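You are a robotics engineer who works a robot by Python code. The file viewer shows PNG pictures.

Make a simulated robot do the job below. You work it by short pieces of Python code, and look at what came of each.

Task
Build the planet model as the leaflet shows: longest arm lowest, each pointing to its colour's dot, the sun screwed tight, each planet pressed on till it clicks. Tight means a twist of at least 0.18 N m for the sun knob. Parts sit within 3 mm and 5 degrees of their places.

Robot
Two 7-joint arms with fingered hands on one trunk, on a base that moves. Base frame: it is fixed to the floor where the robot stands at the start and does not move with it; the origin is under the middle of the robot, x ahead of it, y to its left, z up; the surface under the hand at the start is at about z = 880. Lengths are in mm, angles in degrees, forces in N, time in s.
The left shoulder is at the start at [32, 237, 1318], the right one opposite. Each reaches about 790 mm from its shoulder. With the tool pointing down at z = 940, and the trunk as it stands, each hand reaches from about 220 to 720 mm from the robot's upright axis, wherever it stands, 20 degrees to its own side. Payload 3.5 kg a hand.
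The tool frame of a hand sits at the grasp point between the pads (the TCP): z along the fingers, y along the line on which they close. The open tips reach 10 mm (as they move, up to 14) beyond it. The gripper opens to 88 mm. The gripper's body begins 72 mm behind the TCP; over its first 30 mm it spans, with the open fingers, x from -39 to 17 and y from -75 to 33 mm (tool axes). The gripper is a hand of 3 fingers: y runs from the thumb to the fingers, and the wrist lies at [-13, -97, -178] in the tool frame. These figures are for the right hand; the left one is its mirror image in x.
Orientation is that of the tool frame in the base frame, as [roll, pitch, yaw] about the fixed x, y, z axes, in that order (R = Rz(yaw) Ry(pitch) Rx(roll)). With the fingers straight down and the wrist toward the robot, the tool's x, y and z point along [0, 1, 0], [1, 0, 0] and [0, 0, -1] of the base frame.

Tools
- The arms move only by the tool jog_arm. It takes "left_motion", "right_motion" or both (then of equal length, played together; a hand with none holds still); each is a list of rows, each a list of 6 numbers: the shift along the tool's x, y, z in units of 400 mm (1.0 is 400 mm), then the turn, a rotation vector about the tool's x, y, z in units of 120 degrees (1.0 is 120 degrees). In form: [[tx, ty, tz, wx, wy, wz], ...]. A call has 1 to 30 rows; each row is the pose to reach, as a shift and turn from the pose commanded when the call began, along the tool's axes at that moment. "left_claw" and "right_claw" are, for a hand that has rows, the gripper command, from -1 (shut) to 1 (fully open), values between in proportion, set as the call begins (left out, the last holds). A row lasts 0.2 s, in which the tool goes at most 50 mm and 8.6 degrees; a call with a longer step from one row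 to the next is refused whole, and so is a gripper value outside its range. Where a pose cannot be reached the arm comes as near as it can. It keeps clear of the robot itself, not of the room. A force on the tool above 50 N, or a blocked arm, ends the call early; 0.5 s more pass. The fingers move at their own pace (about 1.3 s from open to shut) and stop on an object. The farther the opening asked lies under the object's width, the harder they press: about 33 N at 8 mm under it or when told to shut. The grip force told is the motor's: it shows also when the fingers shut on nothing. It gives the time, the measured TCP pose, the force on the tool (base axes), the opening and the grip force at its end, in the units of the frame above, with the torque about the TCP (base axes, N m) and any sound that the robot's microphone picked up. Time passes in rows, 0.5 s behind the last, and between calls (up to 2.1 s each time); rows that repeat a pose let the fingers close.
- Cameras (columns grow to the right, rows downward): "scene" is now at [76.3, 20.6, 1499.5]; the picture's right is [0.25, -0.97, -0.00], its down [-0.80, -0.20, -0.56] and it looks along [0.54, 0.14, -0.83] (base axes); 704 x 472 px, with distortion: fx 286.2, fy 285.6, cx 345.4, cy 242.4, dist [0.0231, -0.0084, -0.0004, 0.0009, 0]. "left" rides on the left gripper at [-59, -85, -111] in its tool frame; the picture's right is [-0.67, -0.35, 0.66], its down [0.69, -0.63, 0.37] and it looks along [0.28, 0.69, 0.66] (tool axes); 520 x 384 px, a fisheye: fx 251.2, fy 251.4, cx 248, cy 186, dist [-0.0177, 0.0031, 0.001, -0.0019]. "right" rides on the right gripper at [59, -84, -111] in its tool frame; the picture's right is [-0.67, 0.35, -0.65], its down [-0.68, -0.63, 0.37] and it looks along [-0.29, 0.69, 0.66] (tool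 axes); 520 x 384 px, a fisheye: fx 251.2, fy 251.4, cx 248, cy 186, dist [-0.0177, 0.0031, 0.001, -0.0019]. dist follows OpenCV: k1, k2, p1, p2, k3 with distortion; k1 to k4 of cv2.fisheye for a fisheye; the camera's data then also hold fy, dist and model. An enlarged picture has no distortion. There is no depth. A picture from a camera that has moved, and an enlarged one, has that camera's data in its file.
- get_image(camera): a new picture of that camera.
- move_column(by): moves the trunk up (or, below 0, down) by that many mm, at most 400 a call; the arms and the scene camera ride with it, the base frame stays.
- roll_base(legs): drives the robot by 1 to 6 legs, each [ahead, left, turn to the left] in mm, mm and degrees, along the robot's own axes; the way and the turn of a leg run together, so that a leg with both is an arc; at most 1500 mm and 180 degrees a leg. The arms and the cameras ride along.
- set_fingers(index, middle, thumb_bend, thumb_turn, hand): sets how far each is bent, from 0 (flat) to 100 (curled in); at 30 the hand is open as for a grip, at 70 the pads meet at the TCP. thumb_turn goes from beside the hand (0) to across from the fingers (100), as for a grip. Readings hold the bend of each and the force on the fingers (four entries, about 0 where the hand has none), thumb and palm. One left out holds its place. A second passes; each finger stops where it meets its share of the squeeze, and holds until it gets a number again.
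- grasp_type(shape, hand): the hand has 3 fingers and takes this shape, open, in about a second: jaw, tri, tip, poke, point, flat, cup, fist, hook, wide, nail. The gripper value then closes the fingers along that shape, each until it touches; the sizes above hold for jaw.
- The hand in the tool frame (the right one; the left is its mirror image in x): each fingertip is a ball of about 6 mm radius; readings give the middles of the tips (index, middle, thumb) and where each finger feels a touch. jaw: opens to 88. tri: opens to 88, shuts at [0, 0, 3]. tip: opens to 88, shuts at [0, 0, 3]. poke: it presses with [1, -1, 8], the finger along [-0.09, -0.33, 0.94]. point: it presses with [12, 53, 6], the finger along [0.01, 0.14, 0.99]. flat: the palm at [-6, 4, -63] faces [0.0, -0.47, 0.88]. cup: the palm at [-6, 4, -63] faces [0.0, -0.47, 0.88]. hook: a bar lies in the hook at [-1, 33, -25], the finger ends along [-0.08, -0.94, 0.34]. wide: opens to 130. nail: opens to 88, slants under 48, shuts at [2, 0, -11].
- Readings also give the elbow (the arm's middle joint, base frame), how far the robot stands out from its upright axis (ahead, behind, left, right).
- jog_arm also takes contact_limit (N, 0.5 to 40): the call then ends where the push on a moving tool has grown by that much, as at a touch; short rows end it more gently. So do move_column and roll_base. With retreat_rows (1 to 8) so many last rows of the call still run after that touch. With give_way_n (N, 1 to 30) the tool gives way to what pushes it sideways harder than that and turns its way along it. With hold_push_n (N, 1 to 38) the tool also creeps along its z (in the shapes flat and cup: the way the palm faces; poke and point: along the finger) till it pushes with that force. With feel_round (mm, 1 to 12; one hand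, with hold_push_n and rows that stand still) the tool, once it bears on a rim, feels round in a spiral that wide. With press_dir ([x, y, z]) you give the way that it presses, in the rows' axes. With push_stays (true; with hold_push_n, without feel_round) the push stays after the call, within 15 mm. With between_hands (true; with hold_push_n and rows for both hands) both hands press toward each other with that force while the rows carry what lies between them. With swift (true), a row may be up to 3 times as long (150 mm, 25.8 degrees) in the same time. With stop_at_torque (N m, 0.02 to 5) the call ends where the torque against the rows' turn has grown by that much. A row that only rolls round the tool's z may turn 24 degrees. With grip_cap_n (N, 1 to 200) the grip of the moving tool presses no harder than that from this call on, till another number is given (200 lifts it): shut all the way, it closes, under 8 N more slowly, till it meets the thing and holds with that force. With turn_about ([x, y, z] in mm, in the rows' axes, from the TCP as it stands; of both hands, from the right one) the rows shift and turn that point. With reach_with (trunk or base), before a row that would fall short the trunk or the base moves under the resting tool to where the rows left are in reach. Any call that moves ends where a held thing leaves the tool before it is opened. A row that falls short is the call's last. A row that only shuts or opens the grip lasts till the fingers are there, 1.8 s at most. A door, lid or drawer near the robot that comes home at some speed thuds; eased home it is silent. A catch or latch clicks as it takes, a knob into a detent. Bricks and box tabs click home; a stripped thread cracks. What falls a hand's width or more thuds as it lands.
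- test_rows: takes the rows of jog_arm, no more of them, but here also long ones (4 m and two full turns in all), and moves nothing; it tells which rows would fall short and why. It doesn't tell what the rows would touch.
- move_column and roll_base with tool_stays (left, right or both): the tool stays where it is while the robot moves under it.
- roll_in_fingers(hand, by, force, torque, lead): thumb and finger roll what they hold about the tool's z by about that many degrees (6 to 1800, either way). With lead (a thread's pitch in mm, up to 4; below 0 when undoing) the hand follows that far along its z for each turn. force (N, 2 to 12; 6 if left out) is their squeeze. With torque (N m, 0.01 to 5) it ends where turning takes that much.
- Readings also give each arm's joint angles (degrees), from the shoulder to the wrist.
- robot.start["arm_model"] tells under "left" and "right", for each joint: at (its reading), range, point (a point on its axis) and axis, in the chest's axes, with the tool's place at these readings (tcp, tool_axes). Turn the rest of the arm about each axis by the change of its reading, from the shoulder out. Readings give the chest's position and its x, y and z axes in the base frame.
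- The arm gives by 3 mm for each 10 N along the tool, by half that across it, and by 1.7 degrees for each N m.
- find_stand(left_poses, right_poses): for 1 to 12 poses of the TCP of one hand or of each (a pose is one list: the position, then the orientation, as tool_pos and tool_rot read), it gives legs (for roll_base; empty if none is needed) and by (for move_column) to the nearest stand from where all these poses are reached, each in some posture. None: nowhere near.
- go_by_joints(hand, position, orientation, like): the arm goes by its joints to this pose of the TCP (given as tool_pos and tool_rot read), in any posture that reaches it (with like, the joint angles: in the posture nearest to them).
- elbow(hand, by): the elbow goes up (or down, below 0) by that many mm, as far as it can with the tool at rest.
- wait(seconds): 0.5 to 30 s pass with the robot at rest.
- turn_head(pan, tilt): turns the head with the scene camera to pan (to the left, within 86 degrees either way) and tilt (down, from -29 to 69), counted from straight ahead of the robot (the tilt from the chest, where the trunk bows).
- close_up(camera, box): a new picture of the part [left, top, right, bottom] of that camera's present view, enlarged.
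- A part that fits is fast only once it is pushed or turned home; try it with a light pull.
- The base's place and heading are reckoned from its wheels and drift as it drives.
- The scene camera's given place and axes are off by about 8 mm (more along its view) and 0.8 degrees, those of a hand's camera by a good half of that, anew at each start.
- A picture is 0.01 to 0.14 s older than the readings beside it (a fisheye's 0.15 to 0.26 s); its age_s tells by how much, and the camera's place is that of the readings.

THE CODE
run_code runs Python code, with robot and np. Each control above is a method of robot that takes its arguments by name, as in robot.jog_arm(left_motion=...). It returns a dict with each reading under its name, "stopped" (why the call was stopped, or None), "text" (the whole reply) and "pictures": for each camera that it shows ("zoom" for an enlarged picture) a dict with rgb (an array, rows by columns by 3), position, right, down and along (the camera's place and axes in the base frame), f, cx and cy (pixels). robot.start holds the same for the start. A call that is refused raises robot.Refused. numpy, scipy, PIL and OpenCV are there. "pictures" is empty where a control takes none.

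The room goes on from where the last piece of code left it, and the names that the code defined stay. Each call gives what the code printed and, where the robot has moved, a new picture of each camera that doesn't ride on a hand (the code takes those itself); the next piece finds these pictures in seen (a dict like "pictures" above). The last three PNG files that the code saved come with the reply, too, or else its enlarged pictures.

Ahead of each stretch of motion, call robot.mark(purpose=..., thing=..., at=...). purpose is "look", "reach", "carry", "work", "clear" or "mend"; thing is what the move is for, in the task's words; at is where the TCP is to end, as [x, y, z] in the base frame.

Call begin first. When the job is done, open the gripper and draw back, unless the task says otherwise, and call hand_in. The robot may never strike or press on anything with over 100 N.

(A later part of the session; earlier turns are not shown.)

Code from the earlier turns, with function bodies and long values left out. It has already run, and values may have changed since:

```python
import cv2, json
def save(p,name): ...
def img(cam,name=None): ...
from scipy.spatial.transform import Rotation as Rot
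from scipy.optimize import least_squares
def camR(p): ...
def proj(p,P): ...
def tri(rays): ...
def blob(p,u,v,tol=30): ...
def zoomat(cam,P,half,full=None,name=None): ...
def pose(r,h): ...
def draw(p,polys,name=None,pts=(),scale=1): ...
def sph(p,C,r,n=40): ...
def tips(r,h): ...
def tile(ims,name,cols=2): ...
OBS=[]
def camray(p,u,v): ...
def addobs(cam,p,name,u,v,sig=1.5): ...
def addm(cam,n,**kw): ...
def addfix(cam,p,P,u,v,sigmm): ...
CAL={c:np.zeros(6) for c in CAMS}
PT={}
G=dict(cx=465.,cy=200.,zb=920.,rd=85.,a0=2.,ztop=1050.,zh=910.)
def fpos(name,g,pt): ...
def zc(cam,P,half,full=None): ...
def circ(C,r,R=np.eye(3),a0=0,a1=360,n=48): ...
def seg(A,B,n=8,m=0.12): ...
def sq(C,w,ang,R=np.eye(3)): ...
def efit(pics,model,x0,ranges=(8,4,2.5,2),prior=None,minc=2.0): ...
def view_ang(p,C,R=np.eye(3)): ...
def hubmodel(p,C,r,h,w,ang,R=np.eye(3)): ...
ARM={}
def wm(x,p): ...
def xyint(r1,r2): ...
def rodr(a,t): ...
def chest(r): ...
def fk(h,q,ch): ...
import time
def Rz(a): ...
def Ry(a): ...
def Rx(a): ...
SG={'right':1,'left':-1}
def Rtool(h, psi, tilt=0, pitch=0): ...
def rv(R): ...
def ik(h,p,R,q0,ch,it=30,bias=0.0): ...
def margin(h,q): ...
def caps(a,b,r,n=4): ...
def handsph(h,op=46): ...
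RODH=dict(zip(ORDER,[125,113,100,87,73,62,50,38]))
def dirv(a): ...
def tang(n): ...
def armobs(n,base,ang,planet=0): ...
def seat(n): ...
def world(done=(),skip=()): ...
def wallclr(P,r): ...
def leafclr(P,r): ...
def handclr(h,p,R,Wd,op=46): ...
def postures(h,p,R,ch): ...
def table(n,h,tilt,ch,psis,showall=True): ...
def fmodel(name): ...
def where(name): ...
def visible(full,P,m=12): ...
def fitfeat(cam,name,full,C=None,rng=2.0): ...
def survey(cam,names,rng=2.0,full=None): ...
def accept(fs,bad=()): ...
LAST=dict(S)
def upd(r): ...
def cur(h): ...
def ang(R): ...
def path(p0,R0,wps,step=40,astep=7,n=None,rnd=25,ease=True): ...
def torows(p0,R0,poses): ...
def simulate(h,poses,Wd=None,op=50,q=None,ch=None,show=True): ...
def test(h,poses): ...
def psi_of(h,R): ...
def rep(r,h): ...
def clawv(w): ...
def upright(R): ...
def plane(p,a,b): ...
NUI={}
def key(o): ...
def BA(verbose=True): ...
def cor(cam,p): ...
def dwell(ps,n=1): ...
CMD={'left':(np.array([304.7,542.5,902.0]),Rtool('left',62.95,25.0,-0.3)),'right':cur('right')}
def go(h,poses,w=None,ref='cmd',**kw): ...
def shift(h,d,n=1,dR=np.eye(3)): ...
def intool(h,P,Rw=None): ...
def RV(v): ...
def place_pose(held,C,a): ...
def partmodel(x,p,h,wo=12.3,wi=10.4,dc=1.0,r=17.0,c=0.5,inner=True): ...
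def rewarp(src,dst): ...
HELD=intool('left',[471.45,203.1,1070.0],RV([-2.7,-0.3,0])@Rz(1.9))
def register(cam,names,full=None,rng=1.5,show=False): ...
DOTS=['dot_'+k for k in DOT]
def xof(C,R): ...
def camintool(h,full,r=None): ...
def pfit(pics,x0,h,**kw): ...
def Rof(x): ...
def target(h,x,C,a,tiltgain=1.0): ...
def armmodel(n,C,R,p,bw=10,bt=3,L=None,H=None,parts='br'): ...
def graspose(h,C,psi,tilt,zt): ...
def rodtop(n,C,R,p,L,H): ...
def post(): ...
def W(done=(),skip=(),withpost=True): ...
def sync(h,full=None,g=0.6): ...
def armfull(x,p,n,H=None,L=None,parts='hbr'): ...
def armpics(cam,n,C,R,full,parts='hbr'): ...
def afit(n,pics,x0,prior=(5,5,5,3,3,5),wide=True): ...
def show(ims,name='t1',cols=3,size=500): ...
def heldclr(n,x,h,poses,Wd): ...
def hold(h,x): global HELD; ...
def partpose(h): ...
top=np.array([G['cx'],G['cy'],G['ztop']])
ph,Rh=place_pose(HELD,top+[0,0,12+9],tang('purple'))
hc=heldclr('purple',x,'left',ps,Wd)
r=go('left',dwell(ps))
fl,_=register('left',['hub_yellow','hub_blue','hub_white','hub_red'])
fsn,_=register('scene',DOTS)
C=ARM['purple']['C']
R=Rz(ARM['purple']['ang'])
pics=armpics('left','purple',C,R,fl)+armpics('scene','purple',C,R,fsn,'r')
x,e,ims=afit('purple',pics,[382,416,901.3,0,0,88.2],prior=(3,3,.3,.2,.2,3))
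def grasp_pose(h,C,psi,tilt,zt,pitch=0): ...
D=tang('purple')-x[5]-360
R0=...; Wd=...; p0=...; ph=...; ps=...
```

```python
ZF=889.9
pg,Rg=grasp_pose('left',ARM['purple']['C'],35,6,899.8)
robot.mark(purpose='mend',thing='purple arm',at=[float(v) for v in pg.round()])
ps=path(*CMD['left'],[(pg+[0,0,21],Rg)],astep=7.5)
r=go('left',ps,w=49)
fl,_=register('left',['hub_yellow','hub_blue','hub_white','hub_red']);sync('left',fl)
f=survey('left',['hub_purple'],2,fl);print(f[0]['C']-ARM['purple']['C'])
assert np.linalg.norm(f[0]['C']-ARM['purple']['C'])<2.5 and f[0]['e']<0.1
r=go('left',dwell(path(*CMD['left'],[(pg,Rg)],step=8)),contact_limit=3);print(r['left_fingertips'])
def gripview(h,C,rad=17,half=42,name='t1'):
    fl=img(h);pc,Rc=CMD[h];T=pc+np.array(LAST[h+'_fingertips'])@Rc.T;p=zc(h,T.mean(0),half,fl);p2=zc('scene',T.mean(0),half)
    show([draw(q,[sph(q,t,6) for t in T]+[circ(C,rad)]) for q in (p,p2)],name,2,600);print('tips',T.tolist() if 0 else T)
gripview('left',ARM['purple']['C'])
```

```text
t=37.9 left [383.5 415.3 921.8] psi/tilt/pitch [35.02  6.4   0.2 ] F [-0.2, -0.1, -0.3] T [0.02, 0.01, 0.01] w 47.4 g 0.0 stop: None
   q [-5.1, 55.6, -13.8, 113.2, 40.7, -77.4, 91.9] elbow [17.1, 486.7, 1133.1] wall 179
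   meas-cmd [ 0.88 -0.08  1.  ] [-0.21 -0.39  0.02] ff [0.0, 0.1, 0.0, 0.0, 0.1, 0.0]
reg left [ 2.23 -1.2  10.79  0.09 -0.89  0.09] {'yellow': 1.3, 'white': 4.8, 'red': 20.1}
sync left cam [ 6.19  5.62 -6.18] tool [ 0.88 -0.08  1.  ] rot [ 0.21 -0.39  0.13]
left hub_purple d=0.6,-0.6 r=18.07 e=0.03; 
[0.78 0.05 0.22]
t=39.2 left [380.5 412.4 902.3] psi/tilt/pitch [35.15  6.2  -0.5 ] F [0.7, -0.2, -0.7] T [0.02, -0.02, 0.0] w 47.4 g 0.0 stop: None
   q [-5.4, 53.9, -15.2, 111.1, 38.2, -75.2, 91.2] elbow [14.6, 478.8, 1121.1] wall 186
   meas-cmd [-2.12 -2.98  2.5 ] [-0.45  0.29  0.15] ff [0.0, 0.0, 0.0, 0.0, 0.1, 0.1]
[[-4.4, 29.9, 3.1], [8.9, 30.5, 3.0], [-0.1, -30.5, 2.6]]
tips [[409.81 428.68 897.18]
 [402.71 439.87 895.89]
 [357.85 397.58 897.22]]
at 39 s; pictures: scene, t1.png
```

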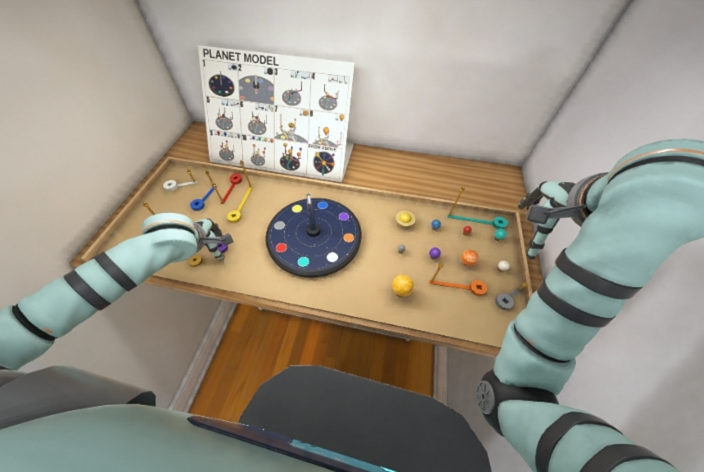

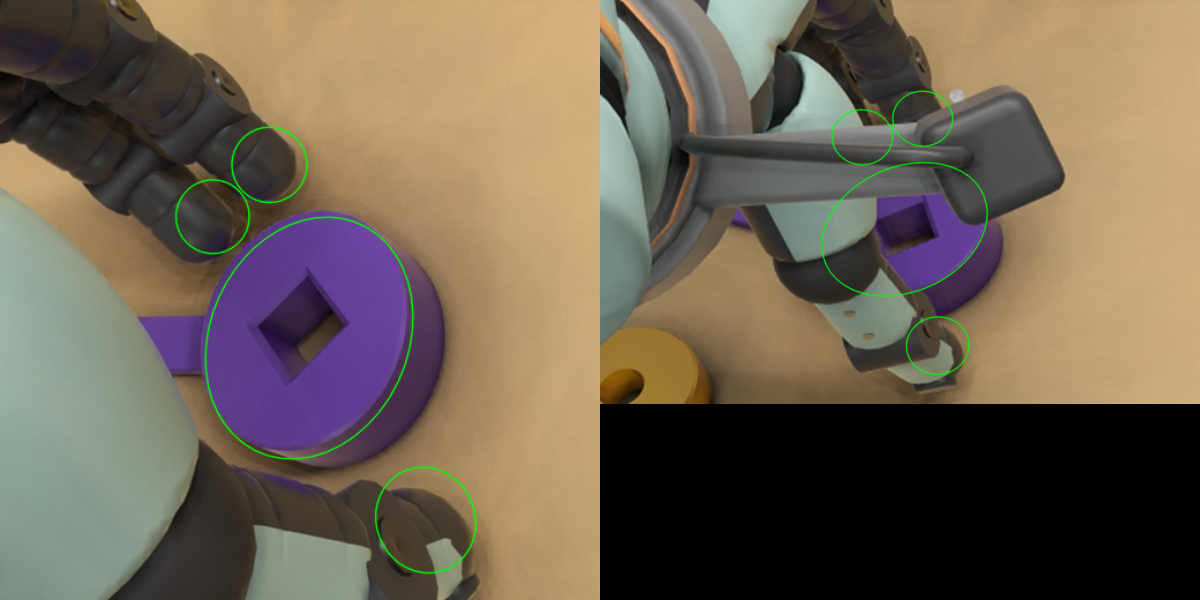

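```python
def register(cam,names,full=None,rng=1.5,show=False):
    full=full or img(cam);k=(cam,tuple(np.round(full['position'],1)));NUI.pop(k,None);fc=cor(cam,full)
    fs=[fitfeat(cam,n,full,rng=rng) for n in names if visible(fc,where(n))]
    fs=[f for f in fs if f['e']<0.1 and abs(f['x'][2]-fmodel(f['name'])[1])<0.3]
    R=camR(full);o=np.array(full['position'])
    sn=np.array([.4,.4,.4,.05,.05,.05] if cam=='scene' else [.8,.8,.8,.17,.17,.17])
    while fs:
        D=np.array([camray(f['p']['raw'],*f['uv']) for f in fs]);P=np.array([where(f['name']) for f in fs]);L=np.linalg.norm(P-o,axis=1)
        sg=np.array([np.hypot(0.0003,(0.08 if f['name'].startswith('dot') else 0.25)/l) for f,l in zip(fs,L)])
        def res(nu):
            e=CAL[cam]+nu;c=Rot.from_rotvec(-np.radians(e[3:])).apply((P-o)@R-e[:3]);c/=np.linalg.norm(c,axis=1)[:,None]
            return np.concatenate([((c-D)/sg[:,None]).ravel(),nu/sn])
        r=least_squares(res,np.zeros(6));e=np.linalg.norm(res(r.x)[:-6].reshape(-1,3),axis=1)
        if e.max()<2.5 and np.abs(r.x/sn).max()<3.5: NUI[k]=r.x;break
        print('  drop',fs.pop(int(e.argmax()))['name'],end='')
    print('reg',cam,NUI.get(k),[f['name'][4:] for f in fs],e.round(1) if fs else '')
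    if show and fs: tile([f['im'] for f in fs],'reg',8)
    return full,fs
CMD['left']=(pg-[2.0,1.9,-2.1],Rg)
fl,_=register('left',['hub_yellow','hub_purple']);sync('left',fl,0.5)
r=go('left',dwell(path(*CMD['left'],[(pg,Rg)],n=1)),contact_limit=3);print(r['left_fingertips'])
gripview('left',ARM['purple']['C'])
```

```text
reg left [ 0.46  0.63 -0.14 -0.08  0.03 -0.06] ['yellow', 'purple'] [0.3 0.5]
sync left cam [-1.42  0.4   0.7 ] tool [-0.12 -1.08  0.4 ] rot [-0.46  0.26  0.14]
t=39.9 left [382.7 413.7 899.5] psi/tilt/pitch [35.1  5.9 -0. ] F [-0.2, -0.3, -0.6] T [0.01, 0.03, 0.01] w 47.4 g 0.0 stop: None
   q [-5.1, 53.4, -15.5, 110.3, 37.0, -74.6, 91.0] elbow [15.8, 481.0, 1121.9] wall 184
   meas-cmd [ 0.08 -1.68 -0.3 ] [0.08 0.06 0.1 ] ff [0.0, 0.1, 0.0, 0.1, 0.1, 0.1]
[[-4.4, 29.9, 3.1], [8.9, 30.5, 3.0], [-0.1, -30.5, 2.6]]
tips [[409.81 428.68 897.18]
 [402.71 439.87 895.89]
 [357.85 397.58 897.22]]
at 40 s; pictures: scene, t1.png
```

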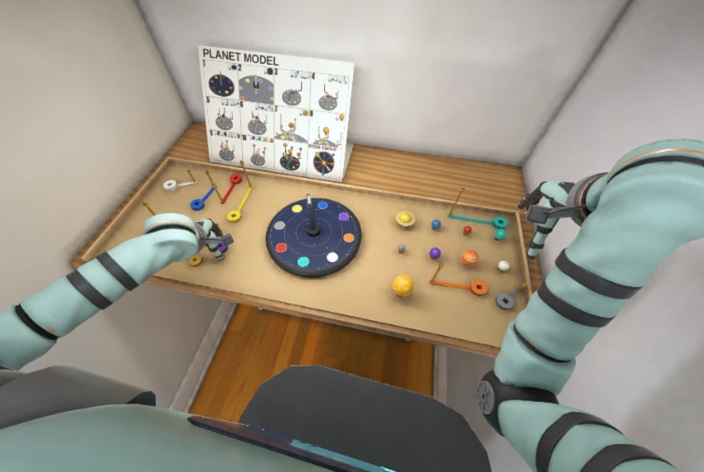

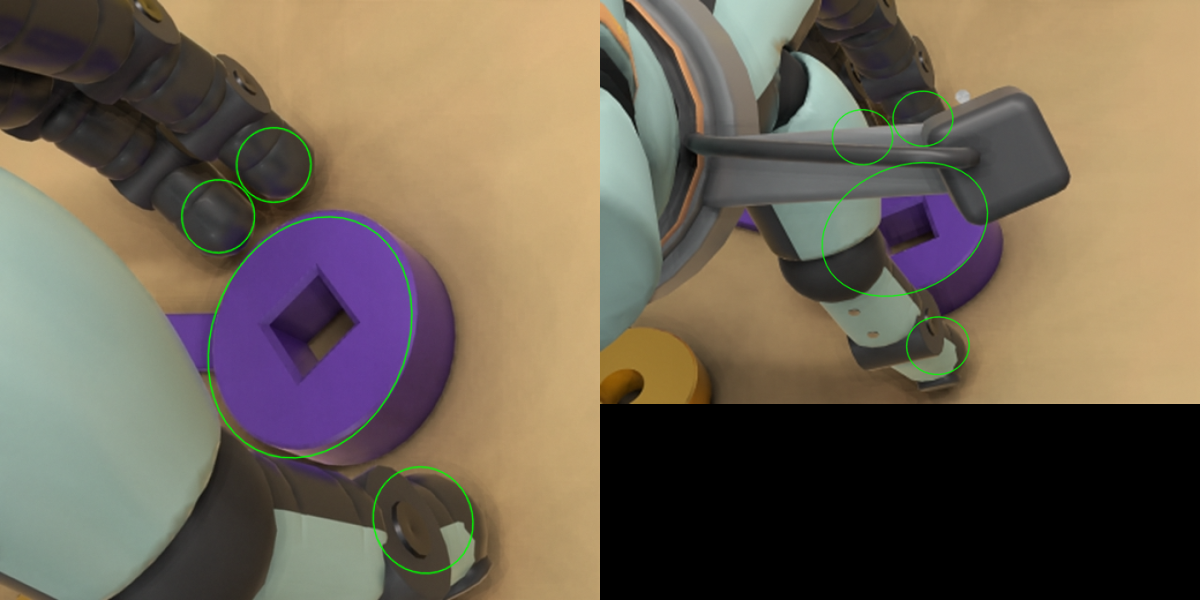

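```python
pc,Rc=CMD['left']
r=go('left',dwell([(pc+[0,0.4,-1.0],Rc@Rx(-1.5))],3),w=0,grip_cap_n=16);print(r['left_fingertips'])
fl,_=register('left',['hub_yellow','hub_white']);fsn,_=register('scene',DOTS);sync('left',fl,0.4)
C=ARM['purple']['C'];R=Rz(ARM['purple']['ang'])
pics=armpics('left','purple',C,R,fl,'h')+armpics('scene','purple',C,R,fsn,'hr')
x,e,ims=afit('purple',pics,[*C[:2],902,0,0,ARM['purple']['ang']]);print(x,e,C);show(ims,'t1',2,600)
pc,Rc=CMD['left'];print(pc+np.array(r['left_fingertips'])@Rc.T)
```

```text
t=41.1 left [382.2 415.2 900.1] psi/tilt/pitch [35.04  5.9   1.39] F [-0.9, 0.2, 0.1] T [-0.02, 0.0, 0.0] w 28.5 g 15.9 stop: None
   q [-5.6, 52.9, -15.6, 110.5, 34.8, -73.9, 91.3] elbow [15.1, 475.1, 1119.0] wall 190
   meas-cmd [-0.42 -0.58  1.3 ] [ 0.02  0.14 -0.11] ff [3.3, 1.9, 0.1, 0.0, 5.0, 0.0]
[[-4.7, 19.8, 2.6], [9.5, 21.2, 3.4], [0.0, -20.7, 3.3]]
reg left [ 1.48  1.37 -0.73 -0.01 -0.21  0.21] ['yellow', 'white'] [1.8 1.2]
reg scene [-0.03 -0.02 -0.02  0.   -0.    0.01] ['blue', 'yellow', 'grey', 'red', 'teal', 'white', 'orange', 'purple'] [0.1 0.1 0.1 0.2 0.1 0.2 0.  0.1]
sync left cam [-1.52 -0.55  0.54] tool [-0.42 -0.58  1.3 ] rot [ 0.13  0.18 -0.11]
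[378.68 414.67 903.7    0.07   0.48  87.38] 0.25285136279542464 [380.78 415.92 901.03]
[[401.29 422.93 897.56]
 [394.41 435.25 895.34]
 [365.55 403.42 895.34]]
at 41 s; pictures: scene, t1.png
```

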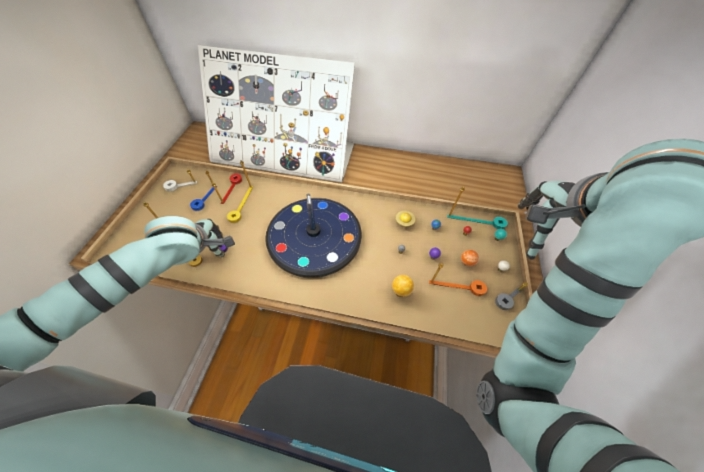

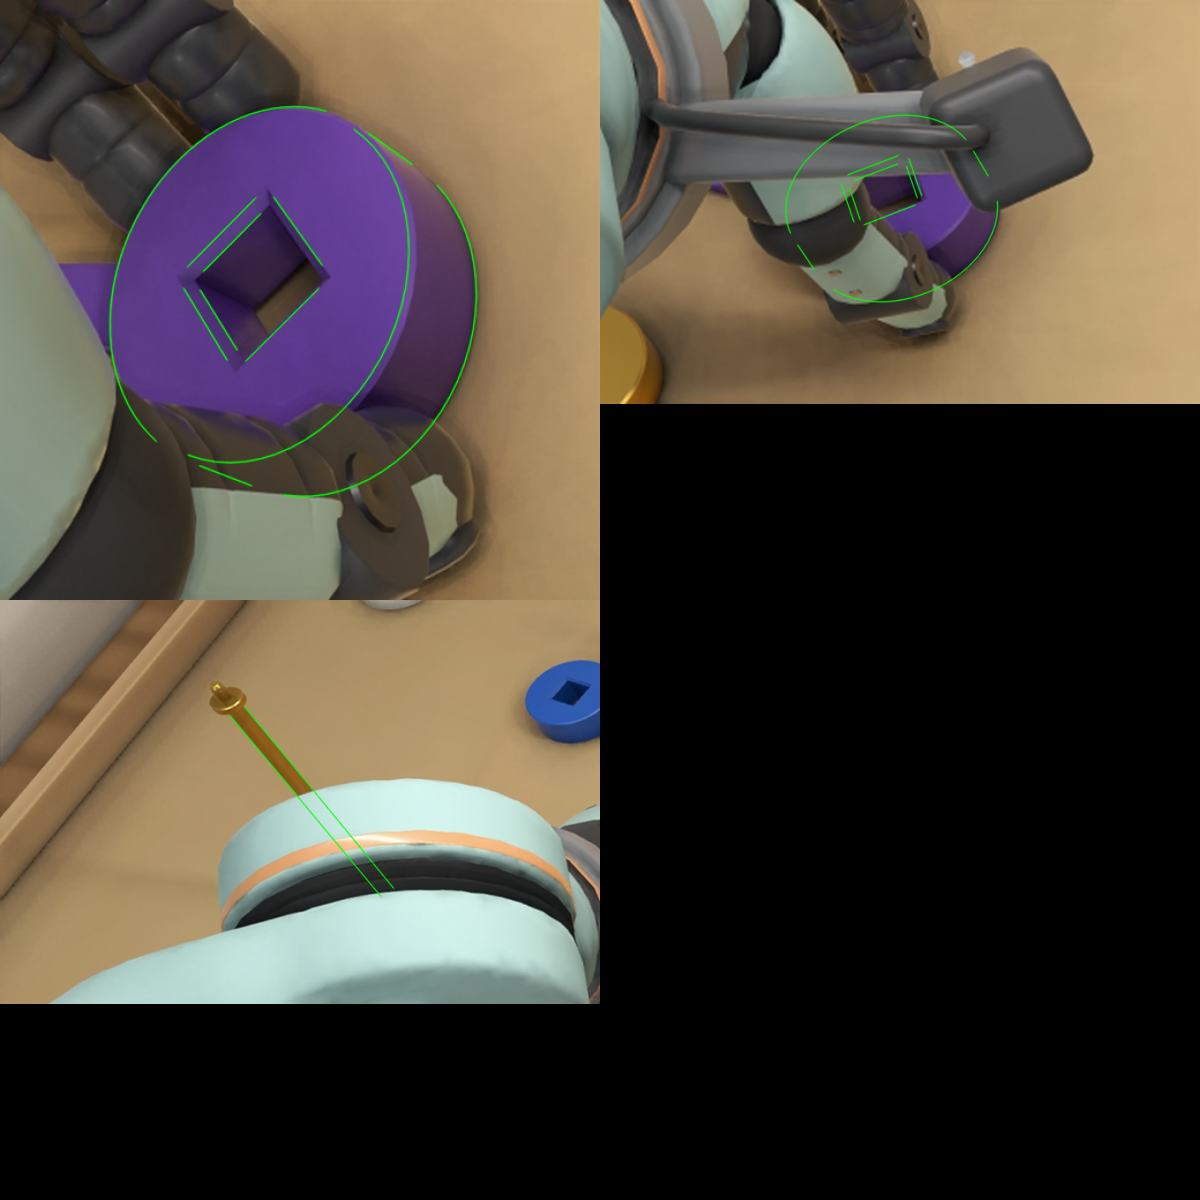

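```python
x=np.array([379.6,415.2,902.4,0,0,87.6]);hold('left',x)
ph,Rh=place_pose(HELD,top+[0,0,12+9],tang('purple'));print(ph,psi_of('left',Rh))
p0,R0=CMD['left']
ps=path(p0,R0,[(p0+[0,0,60],R0),(p0+[5,-10,140],Rz(-17)@R0),(ph+[-22,55,24],Rz(25)@Rh),(ph,Rh)],rnd=35,astep=6.6,n=26)
ps=[(p0+[0,0,1.5],R0),(p0+[0,0,4],R0)]+[(ps[0][0]+[0,0,1],ps[0][1])]+ps[1:]
q,o=simulate('left',ps,Wd,op=34);hc=heldclr('purple',x,'left',ps,Wd);print(hc.round(),max(ang(a[1].T@b[1]) for a,b in zip(ps,ps[1:])),[round(p[0][2]) for p in ps[:6]])
assert hc.min()>8
robot.mark(purpose='carry',thing='purple arm',at=[float(G['cx']),float(G['cy']),985.])
r=go('left',dwell(ps))
def measure_arm(h,n,hand='hbr',scene='hbr',dots=DOTS,name='t1'):
    fl,_=register(h,dots);fsn,_=register('scene',DOTS);sync(h,fl,0.4)
    C,R=partpose(h)
    pics=armpics(h,n,C,R,fl,hand)+armpics('scene',n,C,R,fsn,scene)
    x,e,ims=afit(n,pics,xof(C,R));da=(x[5]-tang(n)+180)%360-180
    print('off',x[:3]-top,'tilt',x[3:5],'dyaw %.2f'%da,'e %.2f'%e,'exp',C-top);show(ims,name)
    return x,pics
if not r['stopped']: x,pics=measure_arm('left','purple')
```

```text
[ 471.53  201.8  1061.69] [-95.13   5.92   1.46]
sim left 28 rows err 0.3 margin 21 elbowwall 137 clr 11 q [  50.   46.  -35.   78.  134. -107.  -28.] elbow [ 249.  411. 1198.]
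[ 64.  64.  68.  75.  88. 103. 113. 114. 106.  91.  81.  77.  83.  81.  81.  91.  97.  86.  77.  67.  57.  48.  36.  26.  17.  12.   9.  10.] 6.862487188529346 [901, 903, 917, 936, 959, 981]
t=47.4 left [ 471.4  201.9 1061.1] psi/tilt/pitch [-95.24   5.8    1.59] F [0.4, -0.5, -0.8] T [-0.04, -0.01, -0.02] w 26.3 g 16.0 stop: None
   q [48.9, 46.8, -34.6, 79.7, 133.6, -106.5, -27.7] elbow [249.2, 411.7, 1196.8] wall 263
   meas-cmd [-0.13  0.1  -0.59] [-0.14 -0.1  -0.11] ff [9.4, 6.2, 0.1, 0.0, 14.6, 0.0]
reg left [ 0.41 -1.    0.49  0.18  0.07 -0.17] ['yellow', 'grey', 'teal', 'white', 'orange'] [0.2 0.  0.2 0.4 0.5]
reg scene [ 0.03 -0.06  0.01  0.01  0.01  0.01] ['blue', 'yellow', 'grey', 'red', 'teal', 'white', 'orange', 'purple'] [0.2 0.1 0.1 0.2 0.2 0.1 0.1 0.1]
sync left cam [-1.93 -1.97 -0.58] tool [-0.13  0.1  -0.59] rot [-0.19 -0.03 -0.04]
off [-2.69 -2.72 20.76] tilt [-1.75  1.23] dyaw -2.53 e 0.38 exp [-0.45 -0.41 20.76]
at 47 s; pictures: scene, t1.png
```

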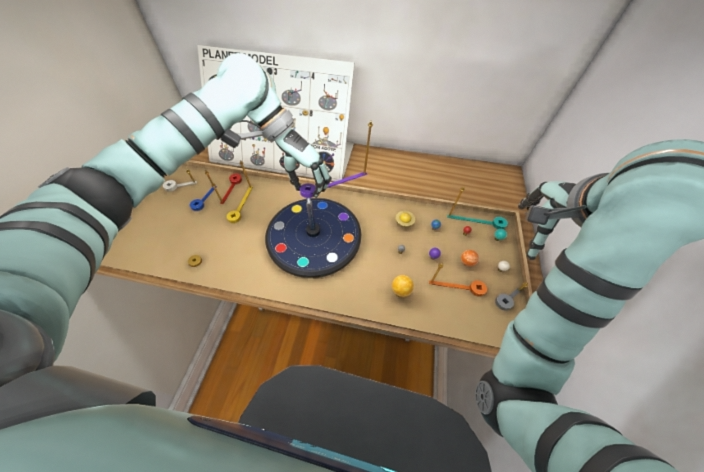

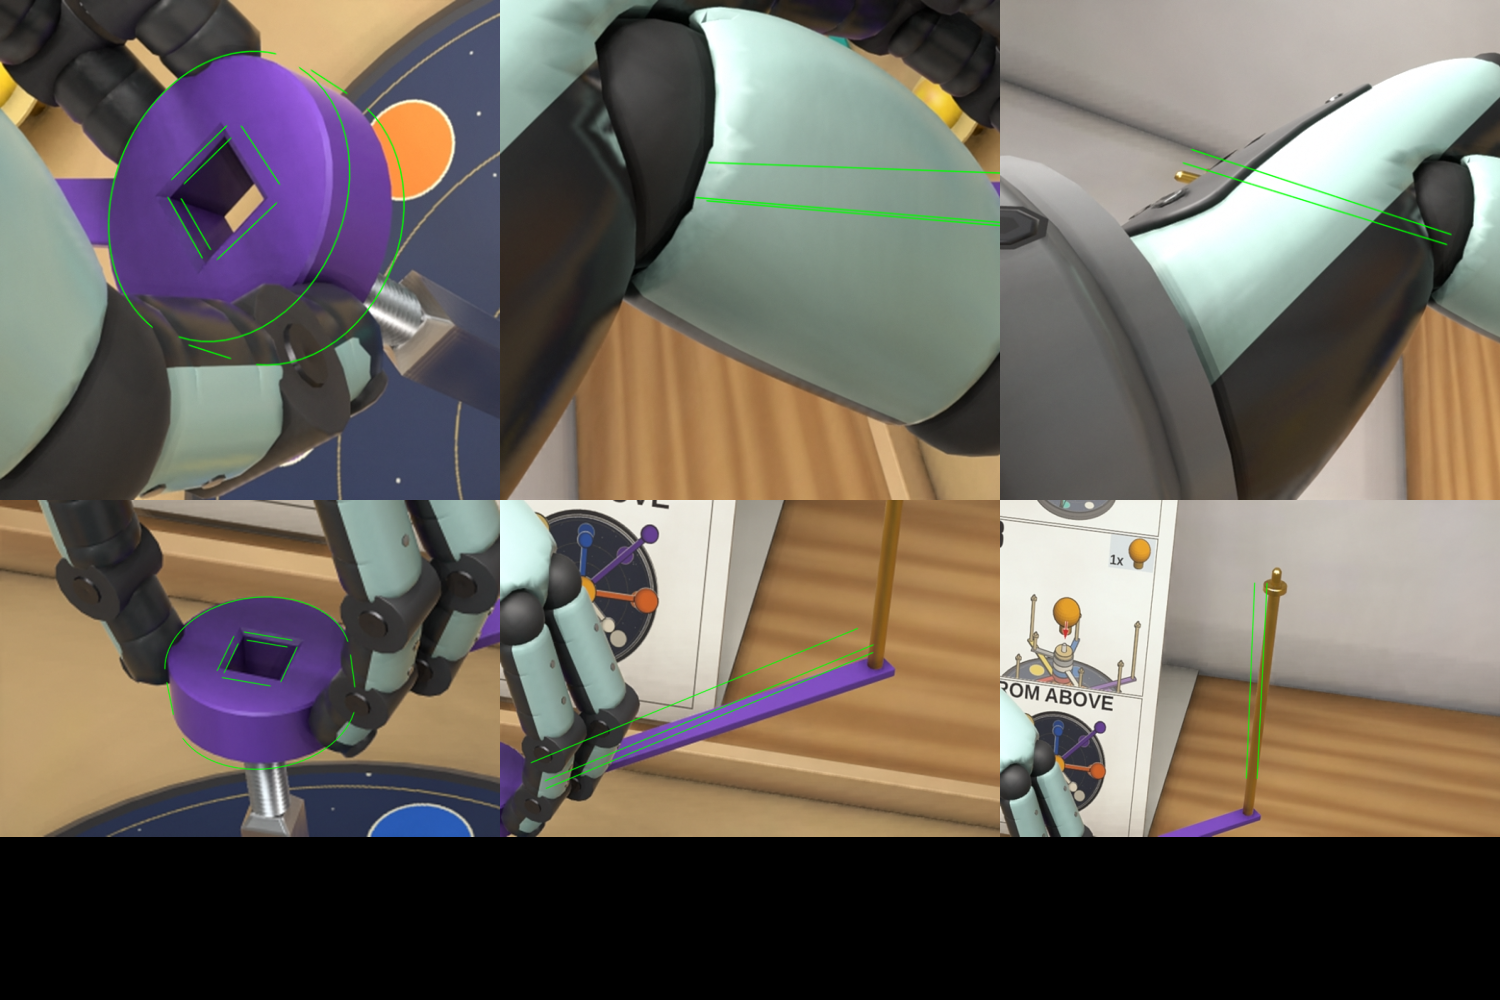

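```python
def gscore_setup(pics,sig):
    out=[]
    for p in pics:
        im=p['rgb'].astype(np.float32);im=cv2.GaussianBlur(im,(0,0),sig)
        out.append((cv2.Sobel(im,cv2.CV_32F,1,0)/8*sig,cv2.Sobel(im,cv2.CV_32F,0,1)/8*sig,camR(p)))
    return out
def gscore(pics,GS,model,x):
    s=0
    for p,(gx,gy,R) in zip(pics,GS):
        L=model(x,p);P=np.concatenate(L);T=np.concatenate([np.gradient(l,axis=0) for l in L])
        c=(P-p['position'])@R;t=T@R
        u=p['f']*c[:,0]/c[:,2]+p['cx'];v=p['f']*c[:,1]/c[:,2]+p['cy']
        tu=t[:,0]-c[:,0]/c[:,2]*t[:,2];tv=t[:,1]-c[:,1]/c[:,2]*t[:,2];nn=np.hypot(tu,tv)+1e-9
        H,W_=gx.shape[:2];ok=(u>1)&(u<W_-2)&(v>1)&(v<H-2);ui=np.clip(u+.5,0,W_-1).astype(int);vi=np.clip(v+.5,0,H-1).astype(int)
        g=np.linalg.norm(gx[vi,ui]*(-tv/nn)[:,None]+gy[vi,ui]*(tu/nn)[:,None],axis=1)
        s+=(np.tanh(g/12)*ok).mean()
    return s
def gsearch(pics,model,x0,sd,stages=((5,150,4),(3,80,4),(1.5,60,4)),seed=0):
    rg=np.random.default_rng(seed);mu=np.array(x0,float);Cv=np.diag(np.array(sd,float)**2)
    for sig,N,it in stages:
        GS=gscore_setup(pics,sig)
        for k in range(it):
            X=rg.multivariate_normal(mu,Cv,N);X[0]=mu;s=np.array([gscore(pics,GS,model,x) for x in X]);i=np.argsort(-s)[:max(8,N//8)]
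            w=np.linspace(1,.2,len(i));w/=w.sum();d=X[i]-mu;Cv=0.35*Cv+0.65*(d.T*w)@d;mu=w@X[i]
    return mu,s.max()
def afit(n,pics,x0,prior=(5,5,5,3,3,5),sd=(1.5,1.5,1.5,3,3,2.5)):
    m=lambda x,p:armfull(x,p,n,parts=p['part'])
    res=[gsearch(pics,m,x0,sd,seed=s) for s in range(2)];x,s=max(res,key=lambda a:a[1])
    x,e=efit(pics,m,x,ranges=(5,4,3,2),prior=prior);print('  search',[(a[0]-x).round(1).tolist()+[round(a[1],2)] for a in res])
    return x,e,[draw(p,m(x,p)) for p in pics]
def refit(h,n,pics,x0=None,name='t1',**kw):
    C,R=partpose(h);x,e,ims=afit(n,pics,xof(C,R) if x0 is None else x0,**kw);da=(x[5]-tang(n)+180)%360-180
    print('off',x[:3]-top,'tilt',x[3:5],'dyaw %.2f'%da,'e %.2f'%e,'exp',C-top);show(ims,name,2 if len(ims)<=4 else 3,600 if len(ims)<=4 else 500)
    return x
t0=time.time();RODH['purple']=122
pics=[pics[0]]+pics[3:];x=refit('left','purple',pics);print(time.time()-t0)
```

```text
search [[-0.1, 0.0, -0.1, -0.0, -0.2, 0.0, np.float64(3.01)], [-0.2, -0.0, -0.0, 0.2, -0.3, 0.0, np.float64(3.04)]]
off [-1.12 -3.14 20.99] tilt [0.9  7.44] dyaw -2.05 e 0.26 exp [-0.45 -0.41 20.76]
9.61528992652893
at 47 s; pictures: t1.png
```

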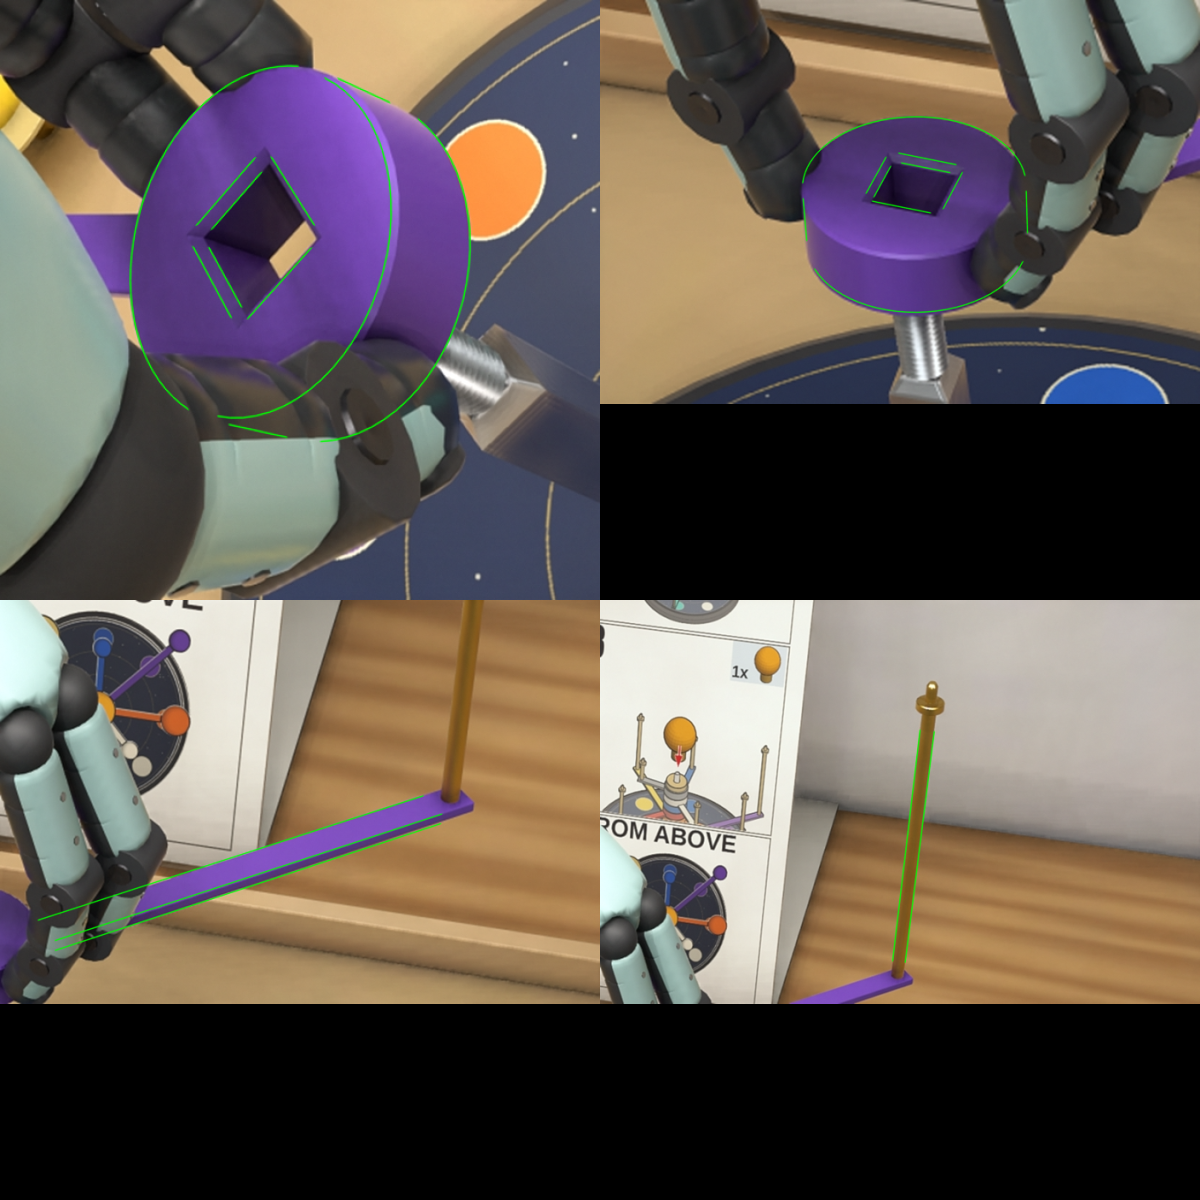

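```python
def target(h,x,C,a,tiltgain=1.0):
    pc,Rc=CMD[h];dR=Rz(a-x[5])@RV([-x[3]*tiltgain,-x[4]*tiltgain,0])
    return np.array(C)+dR@(pc-np.array(x[:3])),dR@Rc
hold('left',x)
pt,Rt=target('left',x,top+[0,0,12+3],tang('purple'));print(pt,psi_of('left',Rt))
r=go('left',dwell(path(*CMD['left'],[(pt,Rt)],n=3)))
def measure_arm(h,n,hand='h',scene='hbr',dots=DOTS,name='t1',**kw):
    global pics
    fl,_=register(h,dots);fsn,_=register('scene',DOTS);sync(h,fl,0.3)
    C,R=partpose(h)
    pics=armpics(h,n,C,R,fl,hand)+armpics('scene',n,C,R,fsn,scene)
    x=refit(h,n,pics,name=name,**kw);hold(h,x);return x
x=measure_arm('left','purple',sd=(1,1,1,1.5,1.5,1))
```

```text
[ 472.64  204.46 1055.39] [-93.31  -1.59   1.76]
t=49.2 left [ 472.9  204.1 1055.8] psi/tilt/pitch [-93.64  -1.4    1.7 ] F [1.2, 1.2, -0.1] T [0.0, -0.01, 0.01] w 26.7 g 16.2 stop: None
   q [43.6, 47.9, -30.4, 86.5, 125.7, -99.9, -31.3] elbow [229.3, 424.6, 1181.5] wall 250
   meas-cmd [ 0.26 -0.36  0.41] [ 0.07  0.19 -0.34] ff [9.3, 7.1, 0.0, 0.0, 15.3, 0.0]
  drop dot_purplereg left [ 1.04  0.63  0.84 -0.1   0.01 -0.05] ['blue', 'yellow', 'grey', 'red', 'teal', 'white', 'orange'] [0.3 0.4 0.5 0.3 0.3 0.1 0.3]
reg scene [-0.03 -0.01 -0.04  0.   -0.    0.01] ['blue', 'yellow', 'grey', 'red', 'teal', 'white', 'orange', 'purple'] [0.1 0.1 0.  0.2 0.1 0.1 0.1 0.1]
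sync left cam [-1.31 -0.86 -0.52] tool [ 0.26 -0.36  0.41] rot [ 0.09  0.23 -0.32]
  search [[0.0, -0.1, -0.0, 0.1, 0.0, 0.1, np.float64(3.1)], [0.0, -0.1, -0.1, -0.1, -0.1, -0.0, np.float64(3.1)]]
off [-0.11  0.51 14.64] tilt [-0.29 -0.95] dyaw -0.87 e 0.28 exp [-0.18 -0.19 14.97]
at 49 s; pictures: scene, t1.png
```

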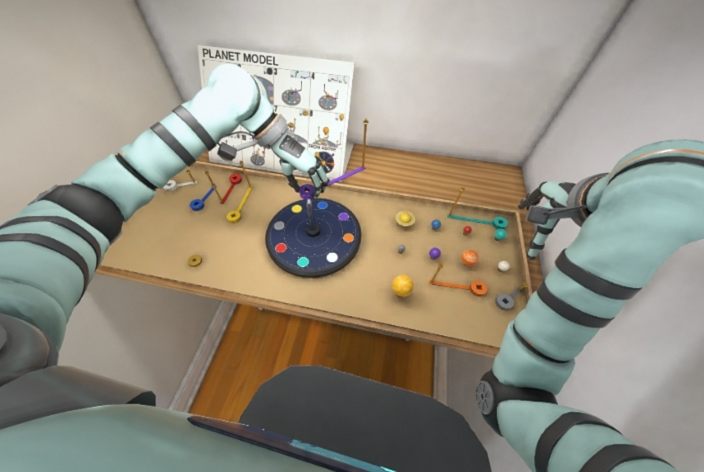

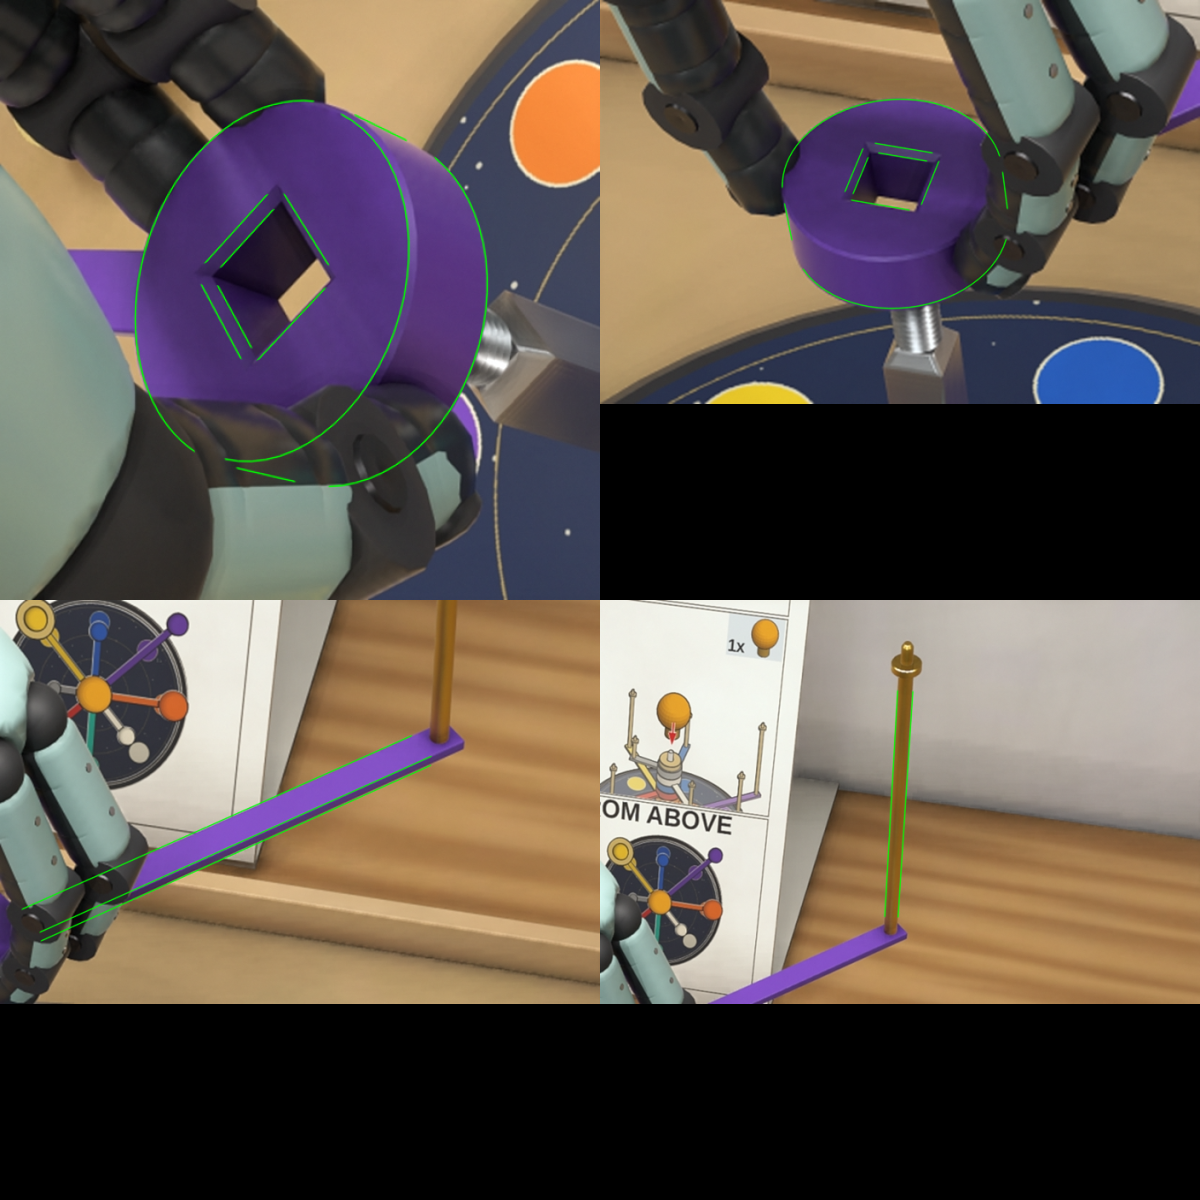

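```python
def go(h,poses,w=None,ref='cmd',**kw):
    p0,R0=CMD[h]
    rows=torows(p0,R0,poses);a={h+'_motion':rows}
    if w is not None: a[h+'_claw']=clawv(w)
    r=upd(robot.jog_arm(**a,**kw));rep(r,h)
    CMD[h]=(np.array(poses[-1][0],float),poses[-1][1])
    if r['stopped'] and "lies on the row's line" in r['stopped']:
        pm=cur(h)[0];P=[p0]+[x[0] for x in poses];Rs=[R0]+[x[1] for x in poses];best=None
        for i in range(len(poses)):
            d=P[i+1]-P[i];t=np.clip((pm-P[i])@d/(d@d+1e-9),0,1);c=P[i]+t*d;e=np.linalg.norm(c-pm)+ang(cur(h)[1].T@Rs[i+1])*0.2
            if best is None or e<best[0]: best=(e,c,Rot.from_rotvec(rv(Rs[i+1]@Rs[i].T)*t).as_matrix()@Rs[i])
        CMD[h]=best[1:]
    elif r['stopped'] or any(k in kw for k in ('hold_push_n','give_way_n')): CMD[h]=cur(h)
    p,R=cur(h);print('   meas-cmd',p-CMD[h][0],np.degrees(rv(R@CMD[h][1].T)),'ff',r[h+'_finger forces'])
    return r
pt,Rt=target('left',x,top+[0,0,13.3],tang('purple'),0.8);print(HELD[0])
ps=[(pt,Rt)]+path(pt,Rt,[(pt+[0,0,-53],Rt)],step=8,ease=False)
r=go('left',ps,contact_limit=6)
x=measure_arm('left','purple',sd=(1,1,1,1.5,1.5,1));print(HELD[0])
```

```text
[ 0.45 -0.2  -3.22]
t=51.4 left [ 473.2  204.  1026.4] psi/tilt/pitch [-92.62  -0.7    1.4 ] F [-0.2, 0.8, 0.9] T [0.01, 0.01, -0.01] w 26.7 g 15.6 stop: stopped in row 6 (left hand): the force on the tool changed by as much as was asked; the commanded pose now lies on the row's line, as far along as the tool got
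   q [41.8, 45.9, -31.1, 84.3, 122.3, -97.9, -33.5] elbow [227.6, 421.9, 1171.4] wall 252
   meas-cmd [ 0.67  0.24 -0.  ] [ 0.15  0.04 -0.11] ff [9.8, 6.0, 0.1, 0.1, 15.9, 0.0]
reg left [ 1.42 -1.21  1.62  0.09  0.12 -0.09] ['yellow', 'grey', 'red', 'teal', 'white', 'orange'] [0.4 0.4 0.7 0.4 0.4 0.2]
reg scene [-0.01 -0.02 -0.    0.    0.    0.01] ['blue', 'yellow', 'grey', 'red', 'teal', 'white', 'orange', 'purple'] [0.2 0.1 0.2 0.1 0.1 0.2 0.  0.2]
sync left cam [-0.49 -1.57 -0.01] tool [ 0.67  0.24 -0.  ] rot [ 0.15  0.13 -0.1 ]
  search [[-0.0, -0.1, -0.1, -0.1, -0.2, -0.0, np.float64(2.95)], [-0.0, -0.1, -0.1, 0.0, -0.3, 0.0, np.float64(2.95)]]
off [  0.13  -0.46 -13.55] tilt [0.16 1.31] dyaw 2.52 e 0.47 exp [  0.01  -0.23 -14.32]
[ 0.59  0.05 -3.98]
at 51 s; pictures: scene, t1.png
```

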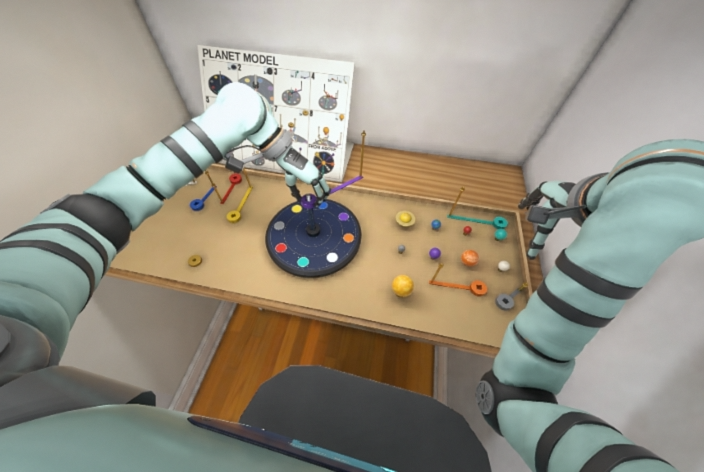

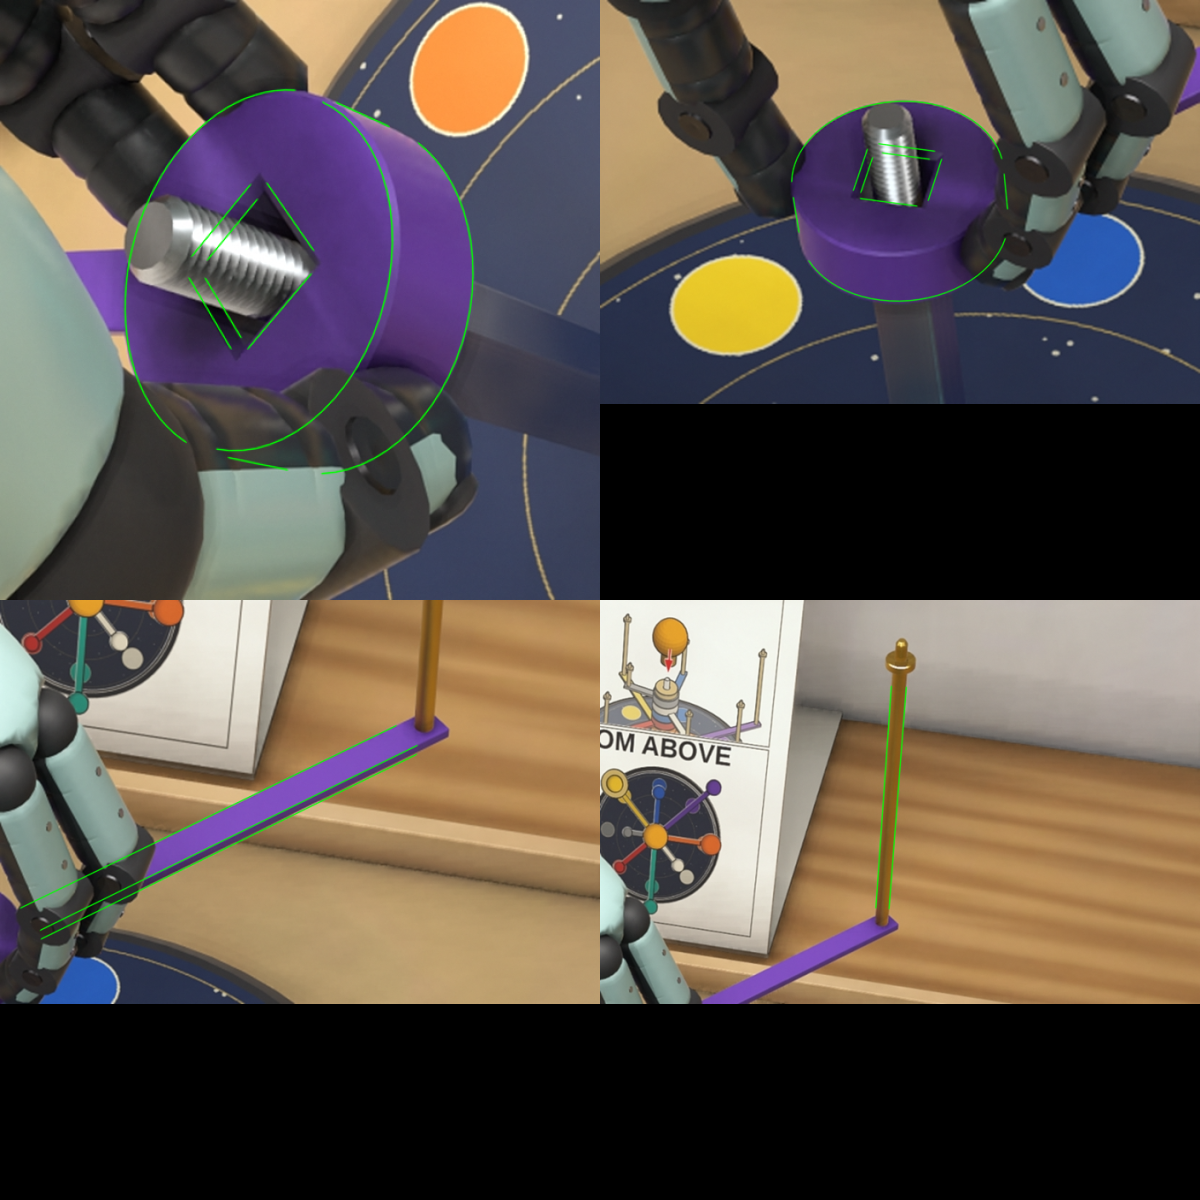

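```python
pt,Rt=target('left',x,top+[0,0,-13.3],tang('purple'),0.9)
ps=[(pt,Rt),(pt+[0,0,-1],Rt),(pt+[0,0,-3],Rt),(pt+[0,0,-6],Rt)]+path(pt+[0,0,-6],Rt,[(pt+[0,0,-27],Rt)],step=7,ease=False)
r=go('left',ps,contact_limit=6)
x=measure_arm('left','purple',sd=(1,1,1,1.5,1.5,1));print(HELD[0])
```

```text
t=53.4 left [ 472.4  204.  1001.2] psi/tilt/pitch [-94.75  -2.     1.5 ] F [-1.6, -0.1, 0.5] T [0.04, 0.03, -0.02] w 26.5 g 15.5 stop: None
   q [39.8, 43.7, -30.9, 81.8, 120.0, -96.9, -39.4] elbow [220.3, 415.9, 1156.3] wall 258
   meas-cmd [-0.09 -0.01  1.56] [ 0.09 -0.12  0.34] ff [9.7, 6.2, 0.0, 0.0, 15.7, 0.0]
reg left [ 0.18 -2.19 -0.03  0.19 -0.07 -0.15] ['yellow', 'grey'] [0.7 0.8]
  drop dot_bluereg scene [-0.02 -0.01 -0.03  0.   -0.    0.01] ['yellow', 'grey', 'red', 'teal', 'white', 'orange', 'purple'] [0.1 0.1 0.2 0.1 0.1 0.1 0.1]
sync left cam [-0.65 -0.76  1.64] tool [-0.09 -0.01  1.56] rot [-0.02 -0.01  0.32]
  search [[-0.0, -0.2, -0.3, 0.1, -0.1, 0.2, np.float64(2.56)], [-0.0, -0.1, -0.2, 0.1, -0.0, 0.1, np.float64(2.56)]]
off [  0.67  -0.15 -39.48] tilt [-0.32  1.08] dyaw -1.34 e 0.29 exp [ -0.12  -0.12 -39.82]
[ 1.39  0.02 -4.3 ]
at 53 s; pictures: scene, t1.png
```

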